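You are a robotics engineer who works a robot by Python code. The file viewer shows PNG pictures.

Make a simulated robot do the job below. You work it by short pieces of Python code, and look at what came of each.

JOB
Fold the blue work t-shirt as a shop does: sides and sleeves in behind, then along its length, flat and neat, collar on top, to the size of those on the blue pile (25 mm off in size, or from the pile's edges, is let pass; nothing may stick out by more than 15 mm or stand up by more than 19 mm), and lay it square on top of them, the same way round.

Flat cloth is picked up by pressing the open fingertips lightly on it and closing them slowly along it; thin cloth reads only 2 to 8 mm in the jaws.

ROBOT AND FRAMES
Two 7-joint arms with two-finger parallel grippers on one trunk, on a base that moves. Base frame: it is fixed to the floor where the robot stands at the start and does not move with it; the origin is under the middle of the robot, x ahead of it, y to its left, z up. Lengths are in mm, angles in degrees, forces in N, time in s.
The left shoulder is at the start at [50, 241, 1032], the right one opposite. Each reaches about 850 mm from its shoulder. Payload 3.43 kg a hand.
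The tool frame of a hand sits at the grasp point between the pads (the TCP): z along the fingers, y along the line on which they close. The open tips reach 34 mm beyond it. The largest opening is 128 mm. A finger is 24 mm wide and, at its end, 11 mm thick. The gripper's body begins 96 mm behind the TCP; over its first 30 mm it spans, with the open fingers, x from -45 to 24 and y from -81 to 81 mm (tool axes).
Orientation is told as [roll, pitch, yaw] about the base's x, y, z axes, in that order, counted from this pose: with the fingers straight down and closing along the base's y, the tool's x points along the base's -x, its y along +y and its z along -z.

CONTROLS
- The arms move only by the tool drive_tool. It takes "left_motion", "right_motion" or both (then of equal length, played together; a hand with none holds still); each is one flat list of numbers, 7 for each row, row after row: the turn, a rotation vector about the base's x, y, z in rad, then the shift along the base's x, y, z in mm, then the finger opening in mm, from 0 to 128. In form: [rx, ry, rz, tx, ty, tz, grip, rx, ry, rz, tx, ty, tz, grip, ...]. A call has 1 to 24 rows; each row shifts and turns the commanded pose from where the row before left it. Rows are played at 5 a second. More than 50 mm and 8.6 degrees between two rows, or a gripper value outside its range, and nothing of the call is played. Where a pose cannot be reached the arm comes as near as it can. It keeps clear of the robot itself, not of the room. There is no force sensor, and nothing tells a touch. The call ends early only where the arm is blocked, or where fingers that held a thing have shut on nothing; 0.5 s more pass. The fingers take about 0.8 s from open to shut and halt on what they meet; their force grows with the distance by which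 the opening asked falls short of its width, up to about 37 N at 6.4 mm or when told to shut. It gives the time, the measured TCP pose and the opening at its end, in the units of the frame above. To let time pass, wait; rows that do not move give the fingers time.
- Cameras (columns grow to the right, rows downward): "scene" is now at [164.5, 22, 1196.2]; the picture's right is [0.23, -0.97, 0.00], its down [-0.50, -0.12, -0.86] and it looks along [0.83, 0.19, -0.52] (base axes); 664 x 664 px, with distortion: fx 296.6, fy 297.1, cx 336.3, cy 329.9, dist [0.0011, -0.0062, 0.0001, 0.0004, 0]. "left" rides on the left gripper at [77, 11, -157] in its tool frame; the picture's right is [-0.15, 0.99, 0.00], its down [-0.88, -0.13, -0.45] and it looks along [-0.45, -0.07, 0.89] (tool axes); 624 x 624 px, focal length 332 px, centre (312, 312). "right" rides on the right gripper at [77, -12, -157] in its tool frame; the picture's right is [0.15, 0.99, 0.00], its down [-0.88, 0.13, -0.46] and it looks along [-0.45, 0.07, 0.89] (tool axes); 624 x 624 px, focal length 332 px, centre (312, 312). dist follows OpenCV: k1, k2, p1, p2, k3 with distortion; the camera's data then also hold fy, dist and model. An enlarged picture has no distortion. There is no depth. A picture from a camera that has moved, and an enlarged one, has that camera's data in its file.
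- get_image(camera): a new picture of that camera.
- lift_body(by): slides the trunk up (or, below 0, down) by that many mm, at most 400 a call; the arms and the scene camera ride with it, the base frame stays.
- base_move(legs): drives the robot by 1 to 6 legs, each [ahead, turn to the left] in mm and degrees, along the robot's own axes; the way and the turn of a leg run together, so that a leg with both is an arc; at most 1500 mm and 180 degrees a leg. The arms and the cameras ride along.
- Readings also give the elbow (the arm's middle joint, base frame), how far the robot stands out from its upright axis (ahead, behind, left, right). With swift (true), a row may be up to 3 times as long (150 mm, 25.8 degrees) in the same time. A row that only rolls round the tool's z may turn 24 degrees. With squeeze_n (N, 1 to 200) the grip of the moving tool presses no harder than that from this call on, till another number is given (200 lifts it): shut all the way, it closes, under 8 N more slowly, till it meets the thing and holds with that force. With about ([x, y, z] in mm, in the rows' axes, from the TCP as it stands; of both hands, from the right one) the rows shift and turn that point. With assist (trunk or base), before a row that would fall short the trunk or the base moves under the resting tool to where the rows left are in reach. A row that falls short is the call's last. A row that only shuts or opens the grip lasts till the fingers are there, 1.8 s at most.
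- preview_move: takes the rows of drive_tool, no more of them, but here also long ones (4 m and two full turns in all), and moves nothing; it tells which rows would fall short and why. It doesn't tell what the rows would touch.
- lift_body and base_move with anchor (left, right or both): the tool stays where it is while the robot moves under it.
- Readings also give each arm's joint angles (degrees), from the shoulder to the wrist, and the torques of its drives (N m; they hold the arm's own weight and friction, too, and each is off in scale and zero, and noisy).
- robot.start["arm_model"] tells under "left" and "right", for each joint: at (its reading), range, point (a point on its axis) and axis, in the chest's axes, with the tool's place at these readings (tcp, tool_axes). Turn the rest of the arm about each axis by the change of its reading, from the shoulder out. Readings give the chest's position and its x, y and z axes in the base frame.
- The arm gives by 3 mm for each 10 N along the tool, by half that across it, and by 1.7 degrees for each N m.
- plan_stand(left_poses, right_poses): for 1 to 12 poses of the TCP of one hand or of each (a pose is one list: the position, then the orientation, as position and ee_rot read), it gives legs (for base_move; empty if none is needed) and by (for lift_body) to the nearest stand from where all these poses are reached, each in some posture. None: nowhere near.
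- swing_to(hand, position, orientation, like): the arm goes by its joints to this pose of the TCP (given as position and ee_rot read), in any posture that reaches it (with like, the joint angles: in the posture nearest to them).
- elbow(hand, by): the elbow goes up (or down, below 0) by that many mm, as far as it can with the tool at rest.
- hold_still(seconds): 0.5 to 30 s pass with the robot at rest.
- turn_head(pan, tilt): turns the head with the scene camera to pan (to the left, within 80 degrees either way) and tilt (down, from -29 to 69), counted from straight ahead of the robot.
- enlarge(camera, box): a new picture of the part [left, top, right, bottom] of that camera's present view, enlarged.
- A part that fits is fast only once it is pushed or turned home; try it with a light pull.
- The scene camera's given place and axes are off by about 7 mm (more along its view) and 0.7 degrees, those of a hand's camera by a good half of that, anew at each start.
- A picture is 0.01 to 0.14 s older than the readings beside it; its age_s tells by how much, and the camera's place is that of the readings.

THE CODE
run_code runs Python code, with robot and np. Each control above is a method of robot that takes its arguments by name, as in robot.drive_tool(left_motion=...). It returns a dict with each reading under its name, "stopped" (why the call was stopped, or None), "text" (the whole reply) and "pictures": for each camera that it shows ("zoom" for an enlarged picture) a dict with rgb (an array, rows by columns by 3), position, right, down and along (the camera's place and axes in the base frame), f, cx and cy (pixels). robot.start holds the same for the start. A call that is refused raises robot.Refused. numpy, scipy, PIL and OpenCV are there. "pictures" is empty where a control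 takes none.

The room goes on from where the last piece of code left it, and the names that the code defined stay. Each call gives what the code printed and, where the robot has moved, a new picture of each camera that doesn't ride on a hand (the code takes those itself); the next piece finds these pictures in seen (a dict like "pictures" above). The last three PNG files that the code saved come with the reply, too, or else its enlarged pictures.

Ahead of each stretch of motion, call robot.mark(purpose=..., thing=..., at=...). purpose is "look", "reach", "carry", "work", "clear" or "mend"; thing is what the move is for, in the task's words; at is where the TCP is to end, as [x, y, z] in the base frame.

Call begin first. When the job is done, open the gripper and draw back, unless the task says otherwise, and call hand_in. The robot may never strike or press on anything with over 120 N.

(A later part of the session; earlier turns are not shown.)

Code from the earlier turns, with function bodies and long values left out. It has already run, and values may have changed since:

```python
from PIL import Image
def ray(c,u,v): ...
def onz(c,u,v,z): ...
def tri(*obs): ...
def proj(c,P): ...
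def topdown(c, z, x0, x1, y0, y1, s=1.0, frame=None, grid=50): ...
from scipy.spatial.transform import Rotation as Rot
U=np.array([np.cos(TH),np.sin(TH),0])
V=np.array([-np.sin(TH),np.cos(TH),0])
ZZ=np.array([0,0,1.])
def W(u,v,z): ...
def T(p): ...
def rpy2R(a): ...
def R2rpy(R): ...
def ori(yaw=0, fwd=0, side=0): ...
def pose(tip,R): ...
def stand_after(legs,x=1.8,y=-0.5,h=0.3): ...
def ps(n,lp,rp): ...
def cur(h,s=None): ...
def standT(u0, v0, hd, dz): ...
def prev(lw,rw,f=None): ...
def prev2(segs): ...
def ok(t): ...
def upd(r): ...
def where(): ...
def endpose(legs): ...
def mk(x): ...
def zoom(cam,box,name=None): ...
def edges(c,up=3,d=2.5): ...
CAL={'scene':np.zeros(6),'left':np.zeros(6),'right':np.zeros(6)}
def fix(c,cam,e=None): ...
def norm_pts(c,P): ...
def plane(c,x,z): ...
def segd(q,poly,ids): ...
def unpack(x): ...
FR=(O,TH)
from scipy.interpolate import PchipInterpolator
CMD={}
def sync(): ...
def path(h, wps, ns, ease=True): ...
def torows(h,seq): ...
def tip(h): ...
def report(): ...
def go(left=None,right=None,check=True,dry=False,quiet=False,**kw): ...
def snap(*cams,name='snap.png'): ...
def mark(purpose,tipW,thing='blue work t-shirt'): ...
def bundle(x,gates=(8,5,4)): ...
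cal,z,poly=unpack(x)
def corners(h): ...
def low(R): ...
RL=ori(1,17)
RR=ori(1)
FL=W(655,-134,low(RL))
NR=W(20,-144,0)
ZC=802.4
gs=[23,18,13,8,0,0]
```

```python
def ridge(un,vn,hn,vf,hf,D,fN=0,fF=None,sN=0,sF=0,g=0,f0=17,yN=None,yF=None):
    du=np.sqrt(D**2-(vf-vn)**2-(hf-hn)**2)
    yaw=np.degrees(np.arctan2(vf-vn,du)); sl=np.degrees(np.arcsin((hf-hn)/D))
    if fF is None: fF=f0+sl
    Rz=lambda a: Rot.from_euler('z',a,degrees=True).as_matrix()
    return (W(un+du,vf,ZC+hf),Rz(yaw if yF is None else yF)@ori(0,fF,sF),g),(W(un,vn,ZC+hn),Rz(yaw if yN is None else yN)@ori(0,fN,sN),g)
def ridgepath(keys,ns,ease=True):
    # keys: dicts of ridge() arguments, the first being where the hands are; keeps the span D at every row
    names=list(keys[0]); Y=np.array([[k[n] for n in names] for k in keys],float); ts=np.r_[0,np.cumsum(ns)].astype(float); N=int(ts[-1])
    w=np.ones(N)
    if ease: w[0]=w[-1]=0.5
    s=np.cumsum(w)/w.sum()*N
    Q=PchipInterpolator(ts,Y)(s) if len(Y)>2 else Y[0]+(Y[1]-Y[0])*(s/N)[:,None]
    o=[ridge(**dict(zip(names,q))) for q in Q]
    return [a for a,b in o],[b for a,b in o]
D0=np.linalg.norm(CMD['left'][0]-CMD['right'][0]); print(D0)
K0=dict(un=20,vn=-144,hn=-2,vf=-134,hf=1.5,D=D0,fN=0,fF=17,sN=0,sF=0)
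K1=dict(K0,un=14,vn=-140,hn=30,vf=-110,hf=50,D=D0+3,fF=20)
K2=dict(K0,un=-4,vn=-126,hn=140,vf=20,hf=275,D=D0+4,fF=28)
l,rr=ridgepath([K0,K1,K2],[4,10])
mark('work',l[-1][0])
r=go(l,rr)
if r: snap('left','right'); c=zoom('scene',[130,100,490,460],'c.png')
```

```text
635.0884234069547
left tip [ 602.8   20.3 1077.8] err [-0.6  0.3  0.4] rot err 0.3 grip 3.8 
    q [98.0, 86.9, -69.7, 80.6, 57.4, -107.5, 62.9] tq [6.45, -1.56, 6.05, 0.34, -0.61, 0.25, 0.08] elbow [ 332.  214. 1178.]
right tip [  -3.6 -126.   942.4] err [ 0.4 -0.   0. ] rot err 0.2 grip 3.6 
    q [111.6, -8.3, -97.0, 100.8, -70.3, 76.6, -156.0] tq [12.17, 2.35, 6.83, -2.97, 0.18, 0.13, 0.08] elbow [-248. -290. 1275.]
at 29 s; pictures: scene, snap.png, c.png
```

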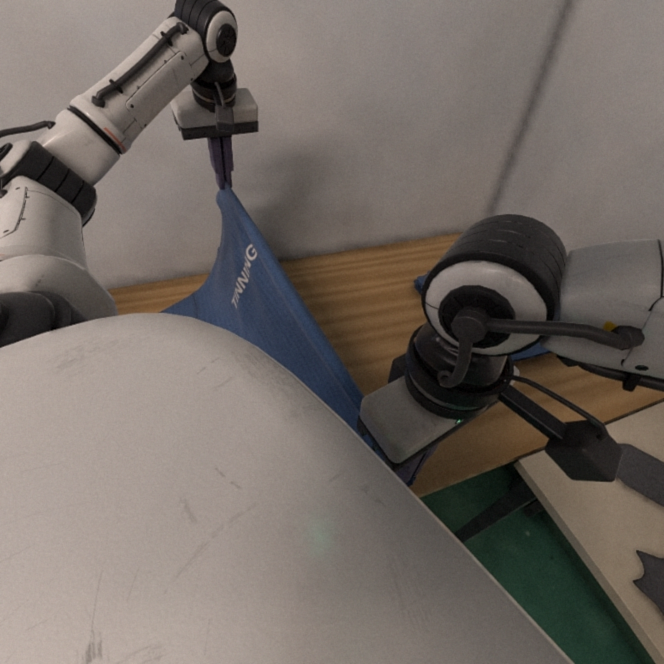

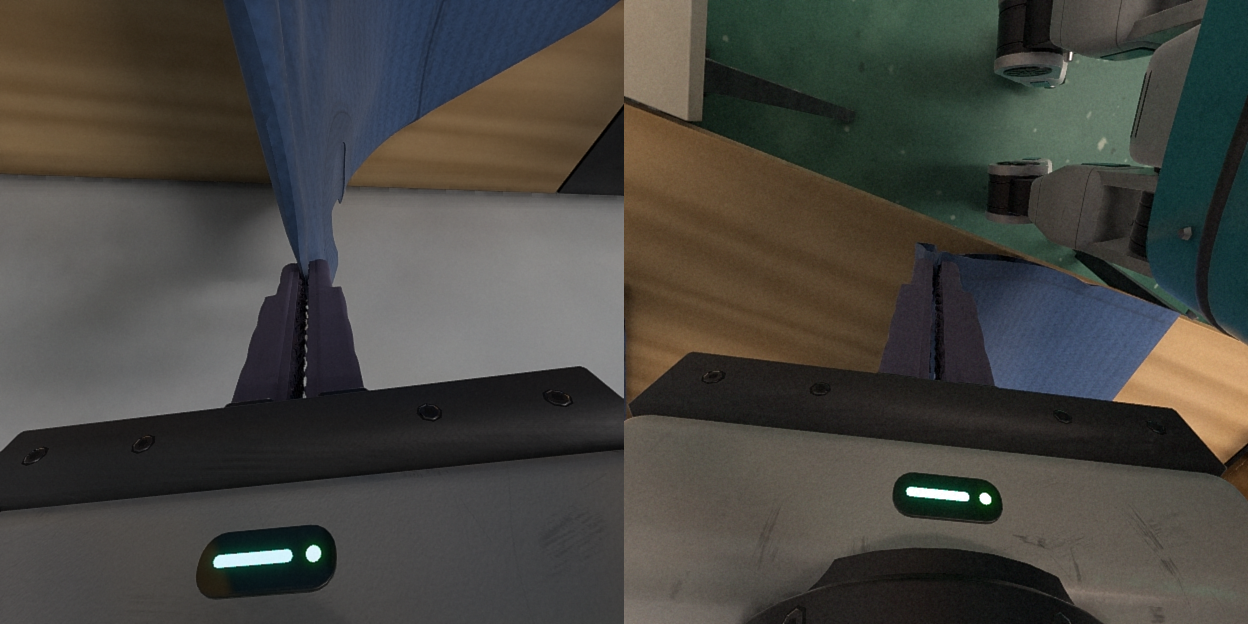

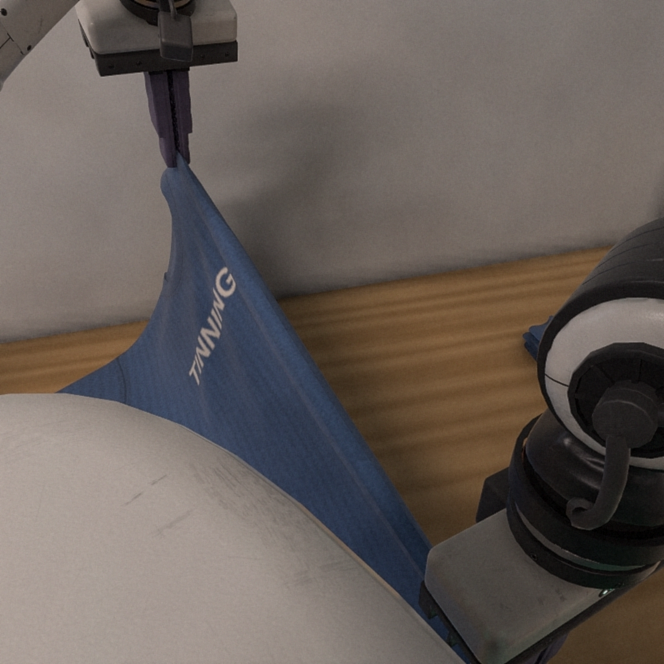

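```python
K3=dict(K2,un=-1,vn=-130,hn=122,vf=6,hf=252,fF=28)
K4=dict(K2,un=10,vn=-198,hn=64,vf=-126,hf=134,fF=29,sN=10)
K5=dict(K2,un=20,vn=-268,hn=12,vf=-258,hf=20,fF=36,sN=22,D=D0+3)
l,rr=ridgepath([K2,K3,K4,K5],[3,8,8])
mark('work',l[-1][0])
r=go(l,rr)
if r: snap('left','right'); c=zoom('scene',[200,200,500,500],'c.png'); b=zoom('right',[200,160,440,400],'b.png')
```

```text
PREVIEW: left hand would fall short: row 18, 19 (row 18: joint 4 at its end (1 is at the shoulder); short by 6.0 mm and 0.0 degrees; the last pose is in reach with the trunk moved by -50.0 mm; with assist the robot looks for a place from which the rows are in reach)
right hand would fall short: row 14, 15, 16, 17, 18, 19 (row 14: joint 7 at its end (1 is at the shoulder); short by 10.0 mm and 1.0 degrees; another posture of the arm reaches the last pose; with assist the robot looks for a place from which the rows are in reach)
at 29 s; pictures: scene
```

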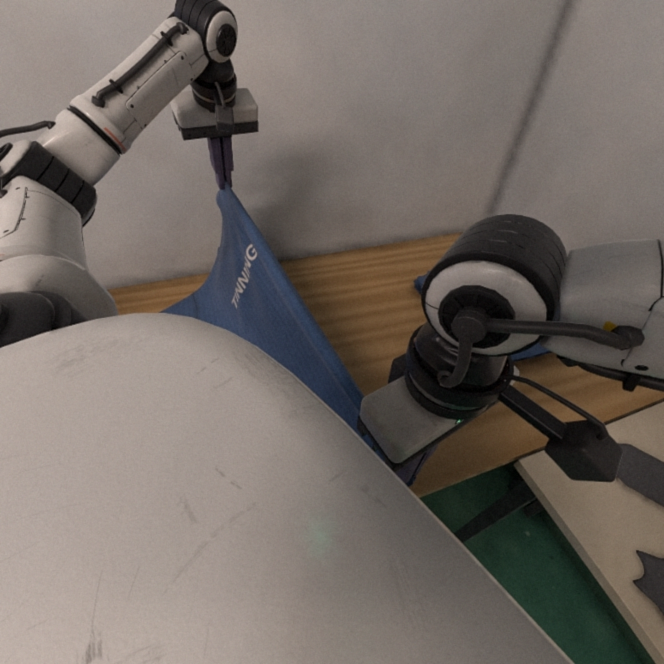

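```python
for sN,fN,fF in ((0,0,42),(10,0,42),(10,-10,44),(20,-12,44),(20,10,44)):
    K4=dict(K2,un=10,vn=-196,hn=64,vf=-124,hf=134,fF=32,sN=sN/2,fN=fN/2)
    K5=dict(K2,un=20,vn=-264,hn=10,vf=-254,hf=20,fF=fF,sN=sN,fN=fN,D=D0+3)
    l,rr=ridgepath([K2,K3,K4,K5],[3,8,8]); print(sN,fN,fF,end=' '); go(l,rr,dry=True)
```

```text
0 0 42 PREVIEW: every row is in reach
10 0 42 PREVIEW: right hand would fall short: row 18 (row 18: joint 7 at its end (1 is at the shoulder); short by 12.0 mm and 1.0 degrees; another posture of the arm reaches the last pose; with assist the robot looks for a place from which the rows are in reach)
10 -10 44 PREVIEW: right hand would fall short: row 16, 17, 18, 19 (row 16: joint 7 at its end (1 is at the shoulder); short by 11.0 mm and 1.0 degrees; another posture of the arm reaches the last pose; with assist the robot looks for a place from which the rows are in reach)
20 -12 44 PREVIEW: right hand would fall short: row 13, 14, 15, 16, 17, 18, 19 (row 13: joint 7 at its end (1 is at the shoulder); short by 8.0 mm and 1.0 degrees; another posture of the arm reaches the last pose; with assist the robot looks for a place from which the rows are in reach)
20 10 44 PREVIEW: right hand would fall short: row 15, 16, 17, 18, 19 (row 15: joint 7 at its end (1 is at the shoulder); short by 6.0 mm and 1.0 degrees; another posture of the arm reaches the last pose; with assist the robot looks for a place from which the rows are in reach)
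at 30 s; pictures: scene
```

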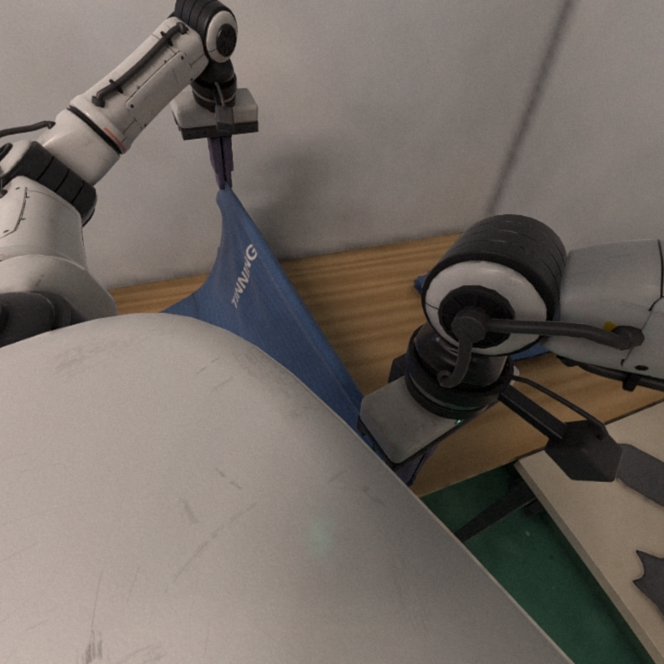

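```python
K4=dict(K2,un=10,vn=-196,hn=64,vf=-124,hf=134,fF=31)
K5=dict(K2,un=20,vn=-264,hn=10,vf=-254,hf=18,fF=42,D=D0+4)
l,rr=ridgepath([K2,K3,K4,K5],[3,8,8])
mark('work',l[-1][0])
r=go(l,rr)
if r: snap('left','right'); c=zoom('scene',[200,200,500,500],'c.png'); b=zoom('right',[230,140,490,400],'b.png')
```

```text
left tip [ 658.1 -253.7  820.4] err [-0.9  0.3 -0. ] rot err 0.3 grip 3.8 
    q [73.1, 37.4, -83.7, 22.7, 48.1, -55.7, 71.0] tq [16.29, 2.87, 1.65, -0.44, -0.73, 0.31, -0.07] elbow [ 286.  -36. 1094.]
right tip [  20.5 -263.6  812.8] err [0.5 0.4 0.4] rot err 0.3 grip 3.6 
    q [95.5, -5.4, -112.2, 80.3, -79.9, 68.9, -166.1] tq [16.78, 1.0, 6.49, -1.64, 0.04, 0.02, 0.17] elbow [-255. -317. 1189.]
at 34 s; pictures: scene, snap.png, c.png, b.png
```

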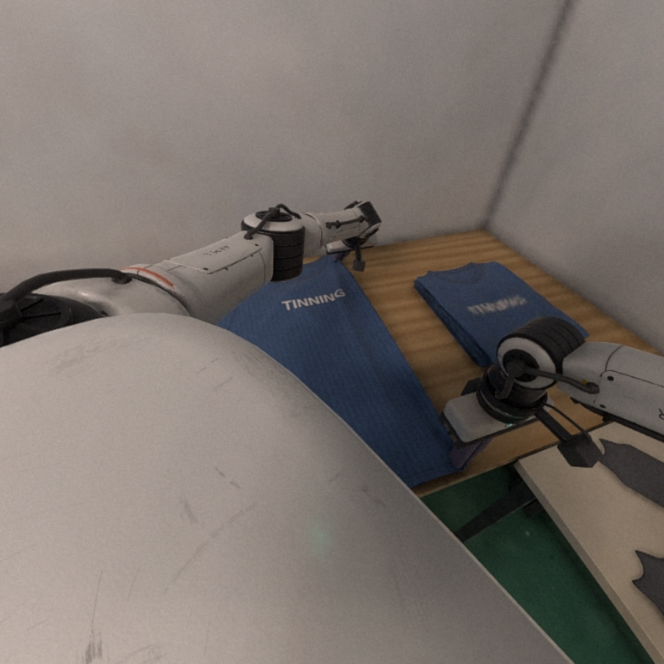

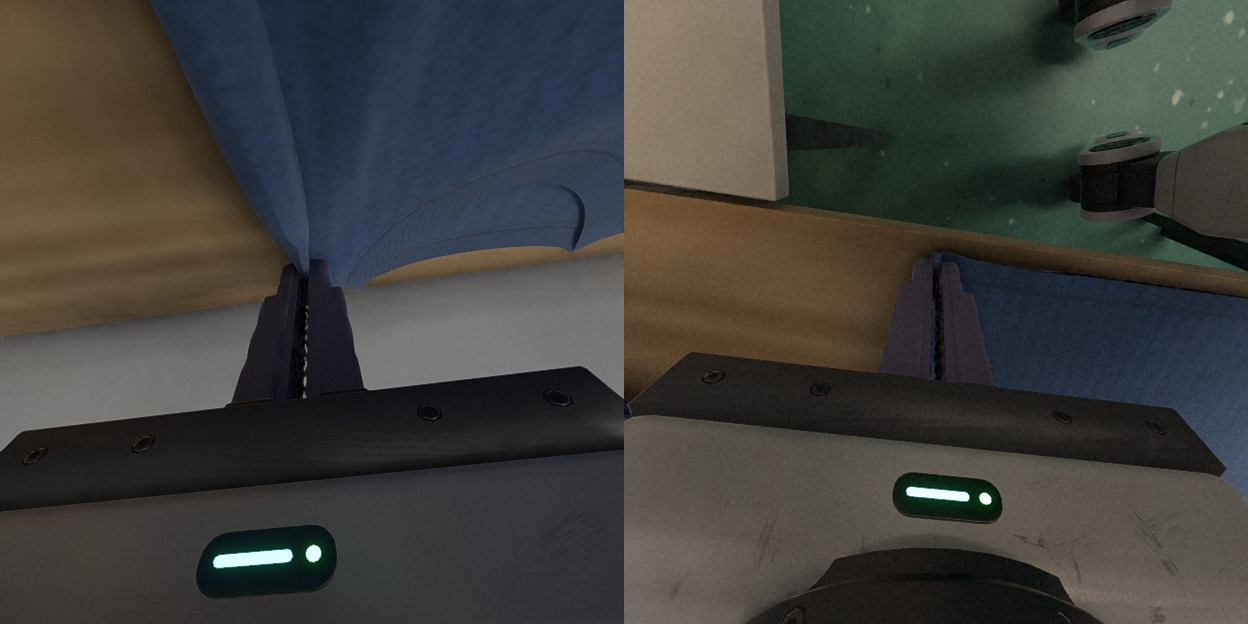

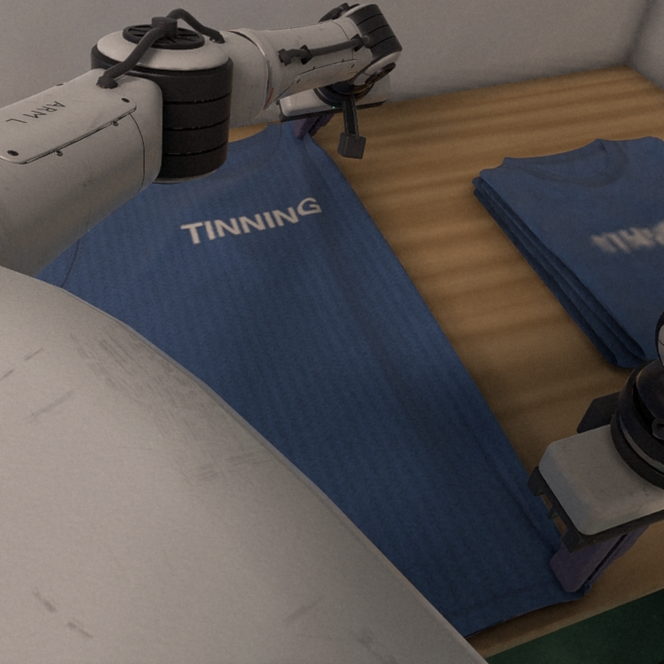

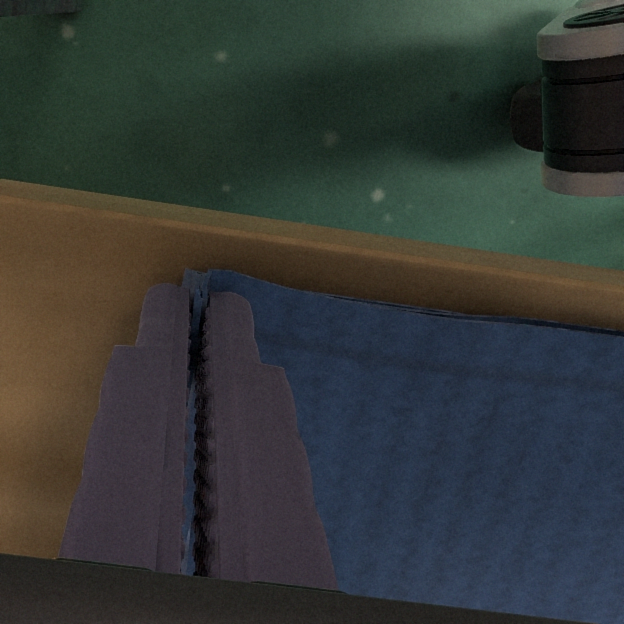

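```python
tl,Rl,_=CMD['left']; tr,Rr,_=CMD['right']
l=[(tl,Rl,13)]+[(tl-V*dv+ZZ*dz+U*du,ori(1,f),g) for dv,dz,du,f,g in ((6,0,0,43,26),(16,0,-1,45,38),(28,1,-2,47,46),(40,5,-4,49,52),(44,25,-10,49,52),(38,60,-25,47,52),(25,100,-45,43,52),(10,130,-60,40,52))]
rr=[(tr,Rr,13)]+[(tr-V*dv+ZZ*dz,ori(y),g) for dv,dz,y,g in ((6,0,0,26),(16,0,-2,38),(28,1,-4,46),(40,5,-6,52),(44,25,-7,52),(38,60,-7,52),(25,100,-5,52),(10,130,-3,52))]
mark('clear',l[-1][0])
r=go(l,rr)
if r: L5,R5=snap('left','right'); c=zoom('scene',[200,200,500,500],'c.png')
```

```text
PREVIEW: left hand would fall short: row 4, 5 (row 4: the arm is stretched; short by 5.0 mm and 1.0 degrees; another posture of the arm reaches the last pose; with assist the robot looks for a place from which the rows are in reach)
at 34 s; pictures: scene
```

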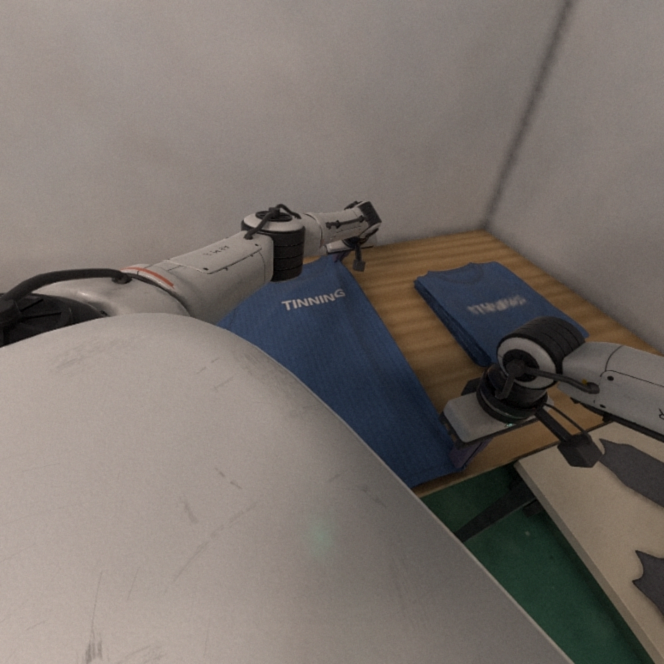

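```python
l=[(tl,Rl,13)]+[(tl-V*dv+ZZ*dz+U*du,ori(1,f,s),g) for dv,dz,du,f,s,g in ((6,0,0,42,-1,26),(16,0,-1,43,-3,38),(28,1,-2,43,-6,46),(40,5,-4,43,-9,52),(44,25,-10,43,-9,52),(38,60,-25,42,-7,52),(25,100,-45,40,-4,52),(10,130,-60,38,0,52))]
r=go(l,rr)
if r: L5,R5=snap('left','right'); c=zoom('scene',[200,200,500,500],'c.png')
```

```text
left tip [ 598.9 -263.5  950.3] err [-0.   0.5 -0.1] rot err 0.3 grip 51.8 
    q [87.4, 50.6, -85.4, 55.0, 50.9, -80.0, 76.1] tq [14.95, 0.08, 4.99, 0.11, -0.54, 0.04, -0.04] elbow [ 323.   18. 1159.]
right tip [  20.8 -274.3  943. ] err [ 0.8 -0.3  0.6] rot err 0.2 grip 52.4 
    q [107.7, -2.0, -102.5, 81.0, -70.2, 80.2, -165.7] tq [16.02, 1.15, 6.96, -3.1, 0.16, 0.0, 0.1] elbow [-275. -314. 1256.]
at 37 s; pictures: scene, snap.png, c.png
```

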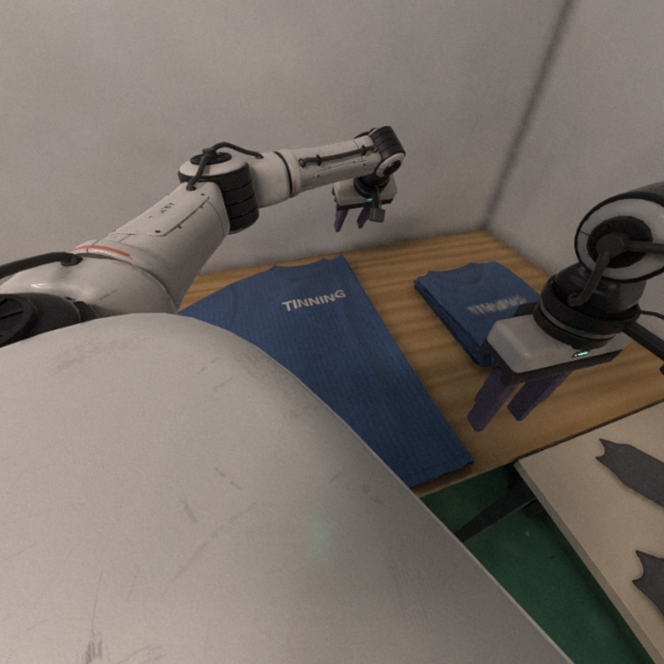

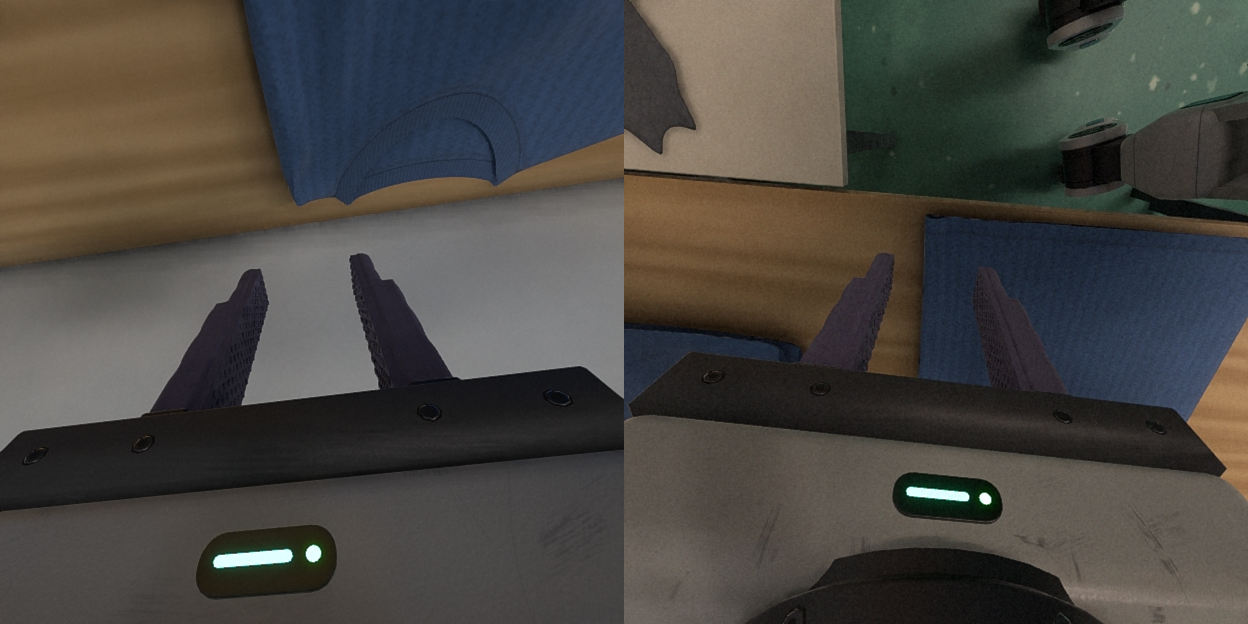

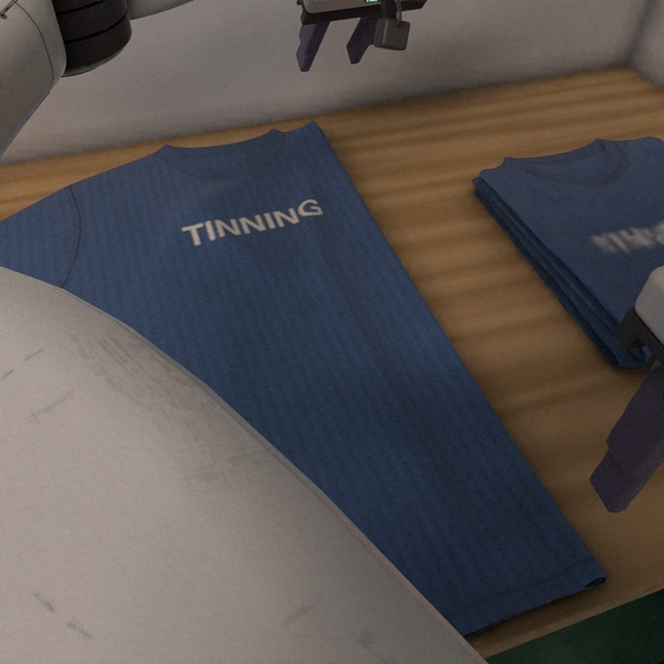

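```python
Z7=c
Image.fromarray(topdown(fix(Z7,'scene'),ZC+2,-50,750,-450,250,1.3,FR)).save('a.png')
a=topdown(fix(L5,'left'),ZC+3,430,750,-350,100,2,FR); b=topdown(fix(R5,'right'),ZC+1,-40,220,-350,150,1.8,FR)
Image.fromarray(a).save('b.png'); Image.fromarray(b).save('c.png')
```

```text
at 37 s; pictures: a.png, b.png, c.png
```

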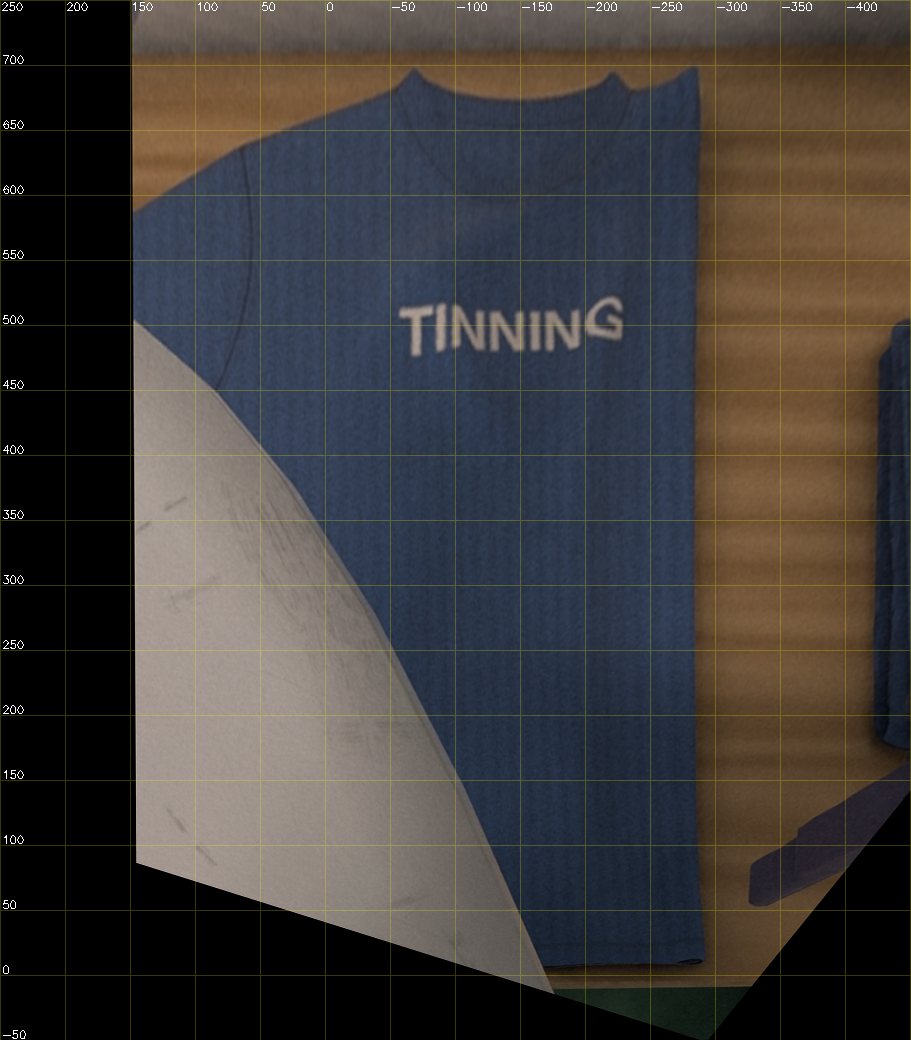

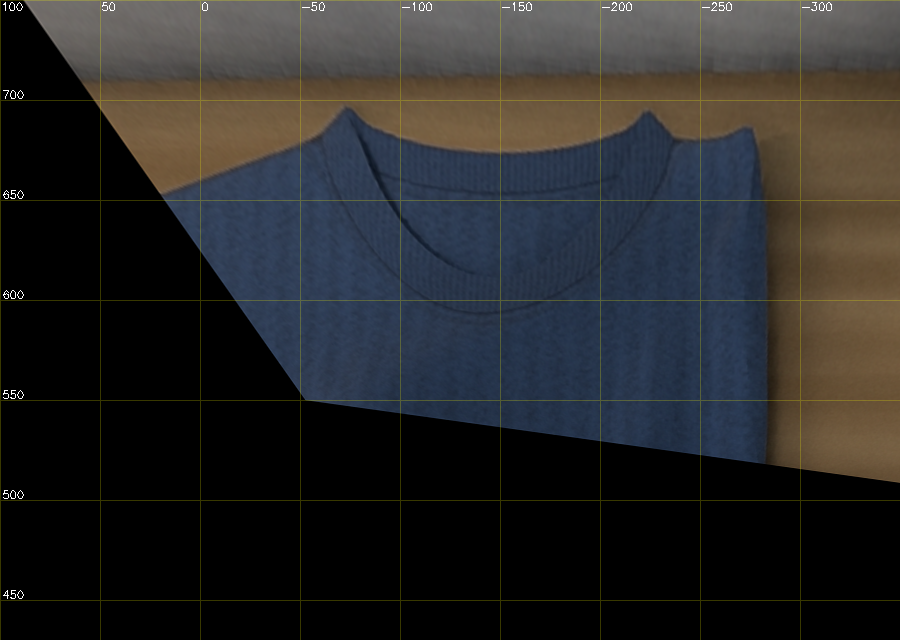

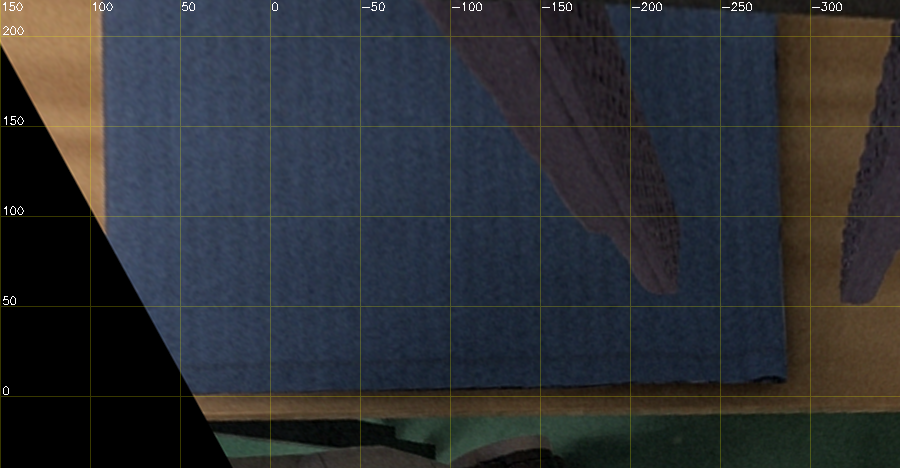

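```python
def second(f0,fa,sa):
    P0=dict(un=20,vn=-10,hn=0,vf=-7,hf=4,D=630,fN=0,fF=f0,sN=0,sF=0)
    P1=dict(P0,vn=-34,vf=-31)
    P2=dict(P1,un=14,vn=-110,hn=100,vf=-140,hf=135,fF=(f0+fa)/2,sF=sa/2)
    P3=dict(P1,un=6,vn=-225,hn=190,vf=-297,hf=256,fF=fa,sF=sa)
    P4=dict(P1,hn=10,hf=12,sF=-25)
    P5=dict(P4,vn=-2,vf=0,hn=20,hf=25)
    o=[ridge(**k) for k in (dict(P0,hn=60,hf=60),P0,P1,P2,P3,P2,P4,P5)]
    return [a[:2] for a,b in o],[b[:2] for a,b in o]
u0,v0,h0=where(); print(u0,v0,h0)
for (uu,vv,hd),f0,fa,sa in (((u0-0.375*105,v0+0.927*105,-68),28,45,-45),((u0-0.375*125,v0+0.927*125,-68),32,48,-48),((-207,200,-68),17,40,-45),((-207,190,-66),17,38,-42),((-222,192,-66),21,42,-45)):
    l,rr=second(f0,fa,sa); print(round(uu),round(vv),hd,f0,prev(l,rr,standT(uu,vv,hd,129.5)))
```

```text
-207.5785978114942 87.29820004223411 -68.0
-247 185 -68 28 right hand would fall short: row 1, 2, 8 (row 1: the arm would meet the robot's body; short by 37.0 mm and 1.0 degrees; no clear posture reaches the last pose from here; it does with the tool turned by [14.0, 4.0, 0.0] degrees about the base axes; with assist the robot looks for a place from which the rows are in reach)
-254 203 -68 32 right hand would fall short: row 1, 2, 5, 8 (row 1: the arm would meet the robot's body; short by 11.0 mm and 0.0 degrees; no clear posture reaches the last pose from here; it does with the tool turned by [14.0, 4.0, 0.0] degrees about the base axes; with assist the robot looks for a place from which the rows are in reach)
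-207 200 -68 17 every row is in reach
-207 190 -66 17 every row is in reach
-222 192 -66 21 every row is in reach
at 37 s; pictures: scene
```

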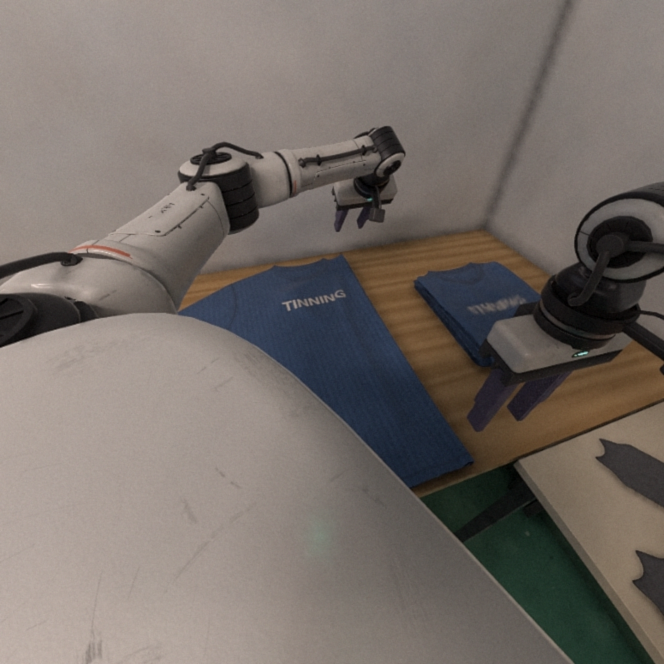

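```python
mark('reach',W(648,-7,ZC))
r=upd(robot.base_move(legs=[[0,-17],[-109,0],[0,19]])); print(where())
upd(robot.turn_head(pan=30,tilt=45))
sync(); report()
S6=robot.get_image(camera='scene')['pictures']['scene']; L6,R6=snap('left','right')
Image.fromarray(topdown(fix(S6,'scene'),ZC+2,-50,750,-450,350,1.1,FR)).save('a.png')
```

```text
(np.float64(-221.31158550613276), np.float64(191.4169065698265), np.float64(-66.1))
left tip [ 599.5 -129.6  950.4] err [0. 0. 0.] rot err 0.0 grip 51.8 
    q [87.3, 50.3, -85.3, 54.9, 50.5, -80.3, 76.3] tq [14.54, 0.49, 4.86, 0.16, -0.66, 0.12, 0.0] elbow [ 316.  141. 1158.]
right tip [  22.7 -157.8  942.4] err [0. 0. 0.] rot err 0.0 grip 52.4 
    q [107.5, -2.0, -102.5, 81.0, -70.2, 80.3, -165.6] tq [16.12, 1.66, 7.09, -2.84, 0.04, -0.08, 0.11] elbow [-271. -208. 1256.]
at 42 s; pictures: scene, snap.png, a.png
```

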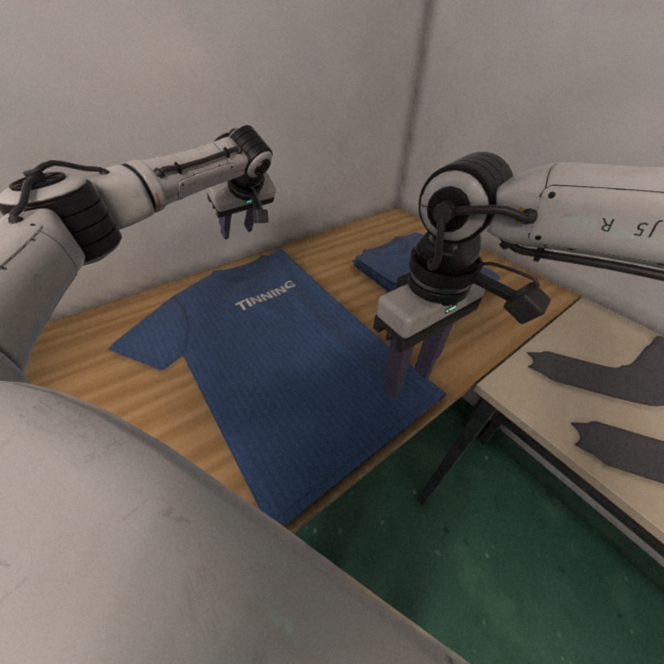

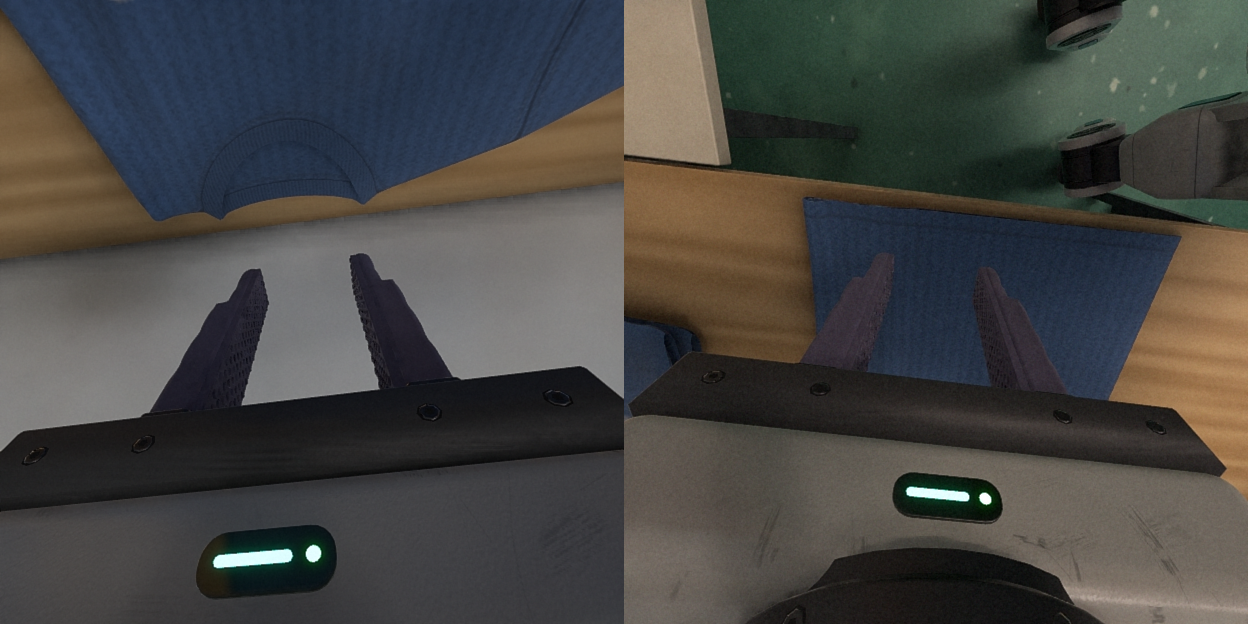

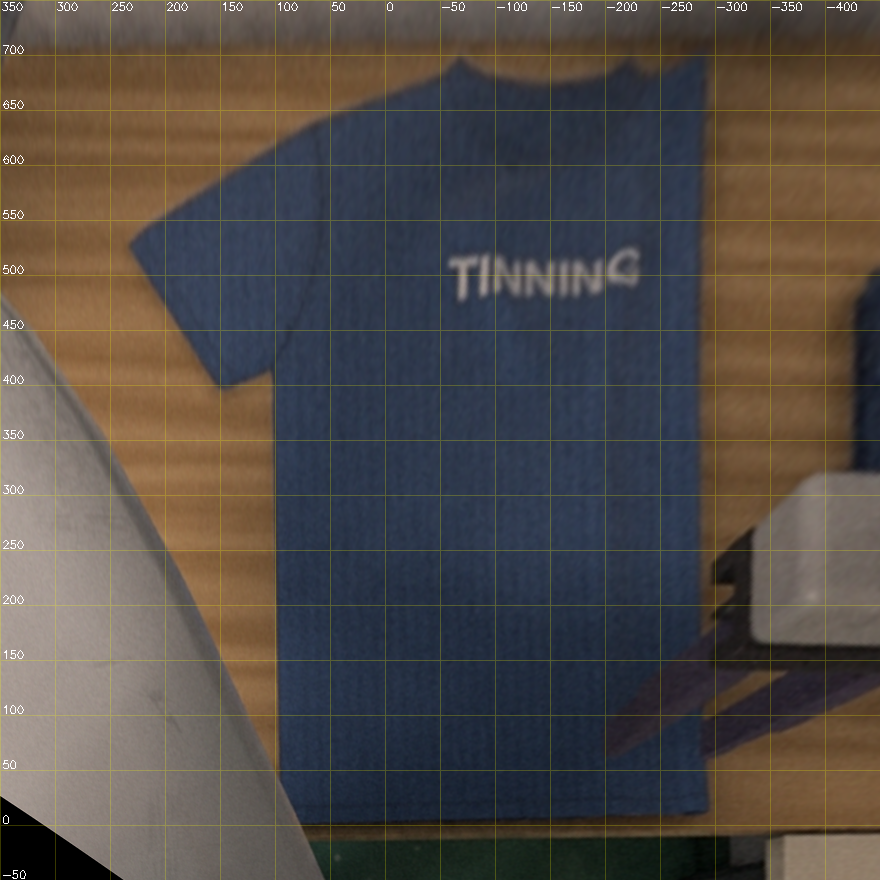

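```python
print(where()); report()
a=topdown(fix(L6,'left'),ZC+3,480,730,-330,130,2,FR); b=topdown(fix(R6,'right'),ZC+1,-40,160,-330,130,2,FR)
Image.fromarray(np.vstack([a,b])).save('a.png')
Z8=zoom('scene',[190,235,330,375],'b.png')
Z9=zoom('right',[160,150,400,290],'c.png')
print('far corner',T(tri((fix(L5,'left'),298,205),(fix(L6,'left'),156,221),(fix(Z7,'scene'),313,121))[0]))
print('collar R',T(tri((fix(L5,'left'),347,204),(fix(L6,'left'),223,219),(fix(Z7,'scene'),273,128))[0]))
print('collar L',T(tri((fix(L5,'left'),497,185),(fix(L6,'left'),366,204),(fix(Z7,'scene'),166,145))[0]))
```

```text
(np.float64(-221.31158550613276), np.float64(191.4169065698265), np.float64(-66.1))
left tip [ 599.5 -129.6  950.4] err [0. 0. 0.] rot err 0.0 grip 51.8 
    q [87.3, 50.3, -85.3, 54.9, 50.5, -80.3, 76.3] tq [14.54, 0.49, 4.86, 0.16, -0.66, 0.12, 0.0] elbow [ 316.  141. 1158.]
right tip [  22.7 -157.8  942.4] err [0. 0. 0.] rot err 0.0 grip 52.4 
    q [107.5, -2.0, -102.5, 81.0, -70.2, 80.3, -165.6] tq [16.12, 1.66, 7.09, -2.84, 0.04, -0.08, 0.11] elbow [-271. -208. 1256.]
far corner [ 666.01 -273.16  824.  ]
collar R [ 703.32 -223.21  797.8 ]
collar L [700.74 -67.88 801.1 ]
at 42 s; pictures: a.png, b.png, c.png
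```

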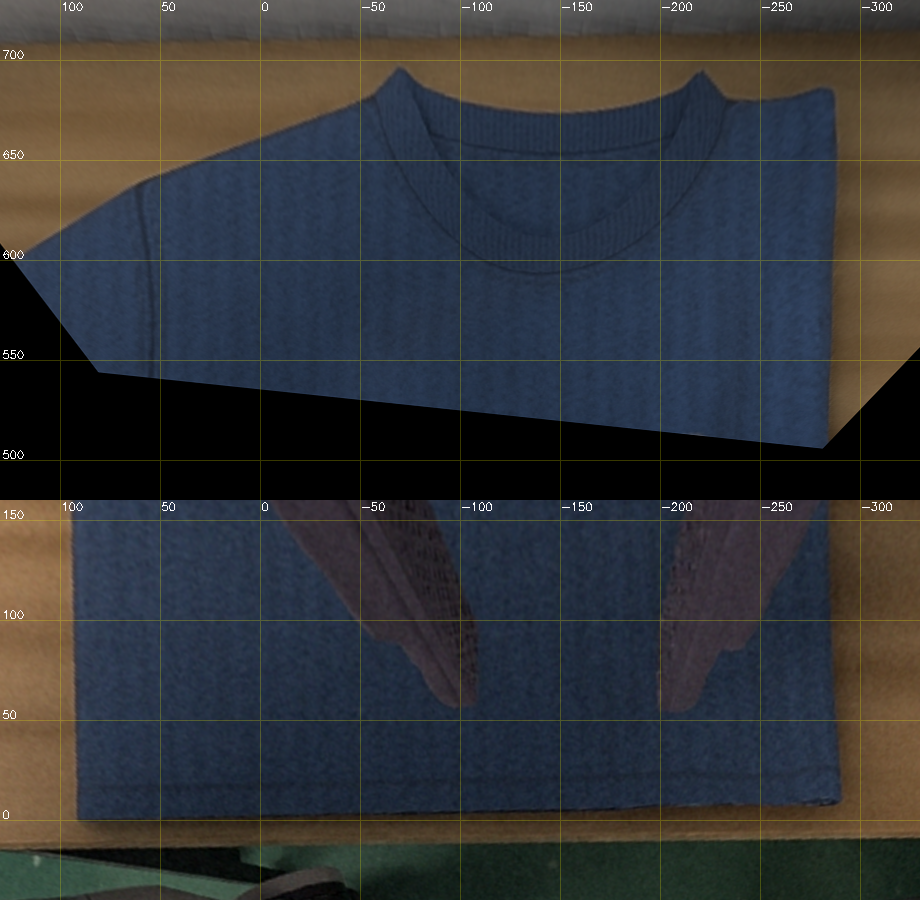

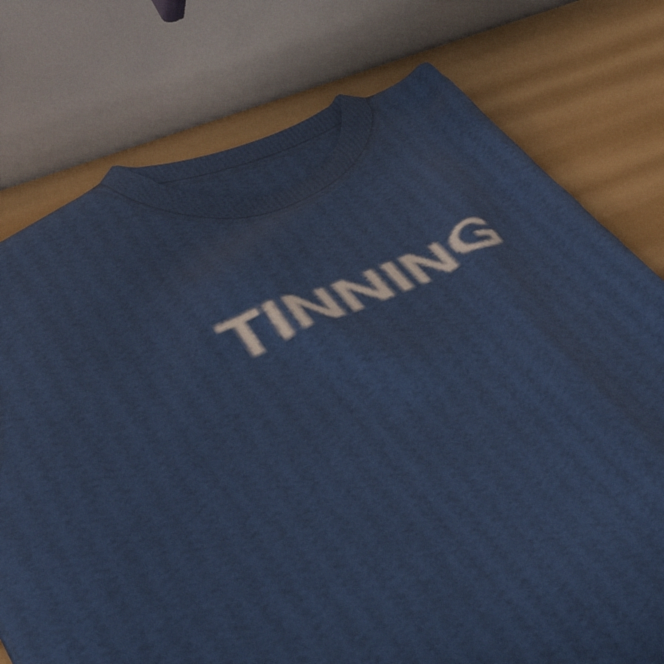

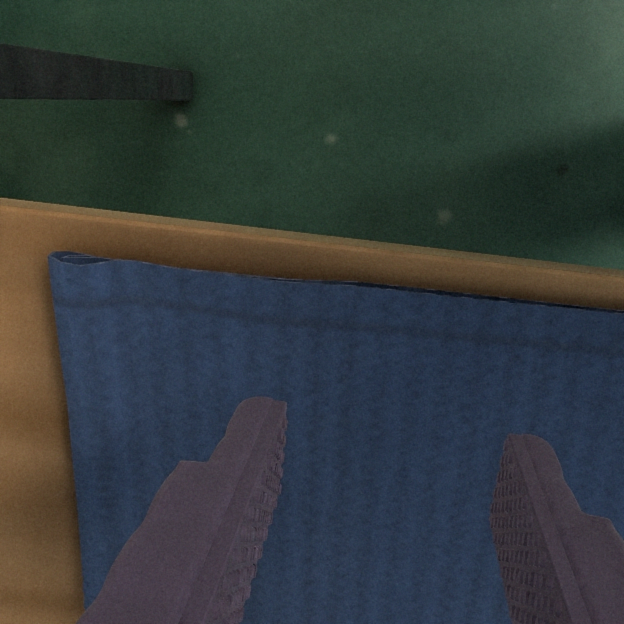

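```python
RL=ori(0.5,21); RR=ori(0.5)
FL=W(648,-6,low(RL)); NR=W(19,-11,0)
l=path('left',[(FL+(ZC+45)*ZZ-8*U-6*V,RL,52),(FL+(ZC+8)*ZZ,RL,52),(FL+800.5*ZZ,RL,52)],[7,3,3])
rr=path('right',[(NR+(ZC+45)*ZZ-6*V,RR,52),(NR+(ZC+8)*ZZ,RR,52),(NR+800.5*ZZ,RR,52)],[7,3,3])
mark('reach',FL+ZC*ZZ)
r=go(l,rr)
if r: L7,R7=snap('left','right')
```

```text
left tip [648.1  -5.6 806.6] err [0.1 0.4 1.8] rot err 0.4 grip 51.8 
    q [71.3, 56.4, -76.9, 34.2, 70.3, -65.2, 48.7] tq [10.92, 3.89, 2.67, 0.57, -0.01, -0.09, 0.03] elbow [ 322.  180. 1110.]
right tip [ 18.5 -10.8 802.8] err [-0.5  0.2  2.3] rot err 0.2 grip 52.4 
    q [98.3, -17.2, -113.2, 92.4, -82.6, 64.3, -140.3] tq [10.88, 0.38, 5.51, -1.86, -0.07, -0.27, 0.1] elbow [-202. -170. 1200.]
at 45 s; pictures: scene, snap.png
```

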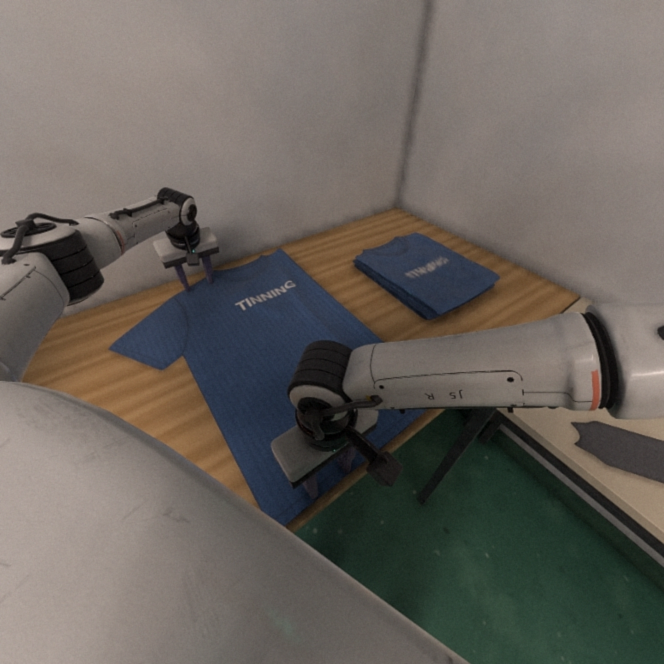

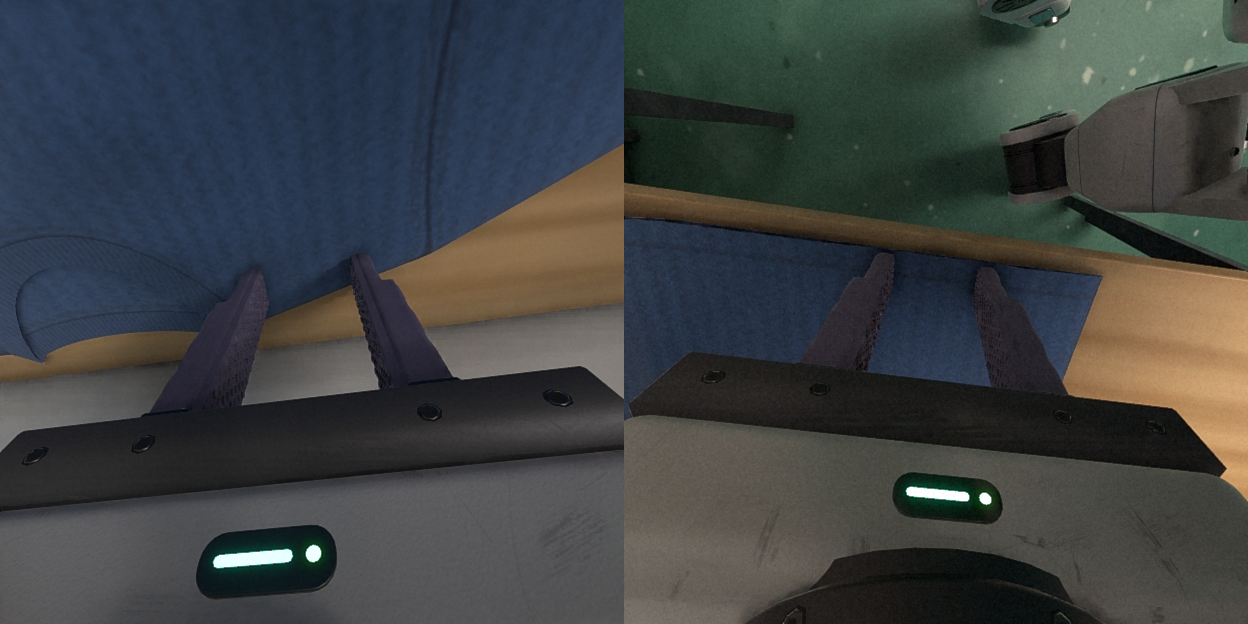

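```python
gs=[48,44,40,36,32,28,23,18,13,8,0,0]
sh=[0]+[min(52-g,48)/2 for g in gs[:-1]]
mark('work',FL+ZC*ZZ-24*V)
r=go([(FL+800.5*ZZ-s*V,RL,g) for g,s in zip(gs,sh)],[(NR+800.5*ZZ-s*V,RR,g) for g,s in zip(gs,sh)])
a=zoom('left',[220,200,400,380],'a.png'); b=zoom('right',[250,210,370,330],'b.png'); c=zoom('scene',[90,220,410,540],'c.png')
```

```text
left tip [648.  -28.6 806.6] err [0.  1.4 1.8] rot err 0.2 grip 7.1 
    q [73.3, 49.4, -76.2, 23.7, 69.8, -64.8, 44.8] tq [12.03, 2.55, 1.99, 0.67, 0.12, 0.34, 0.0] elbow [ 310.  144. 1109.]
right tip [ 19.7 -34.  803. ] err [0.7 1.  2.5] rot err 0.4 grip 3.6 
    q [97.9, -14.6, -113.5, 91.3, -82.3, 64.4, -144.0] tq [13.01, 1.07, 5.1, -1.72, -0.22, 0.1, 0.15] elbow [-212. -179. 1199.]
at 48 s; pictures: scene, a.png, b.png, c.png
```

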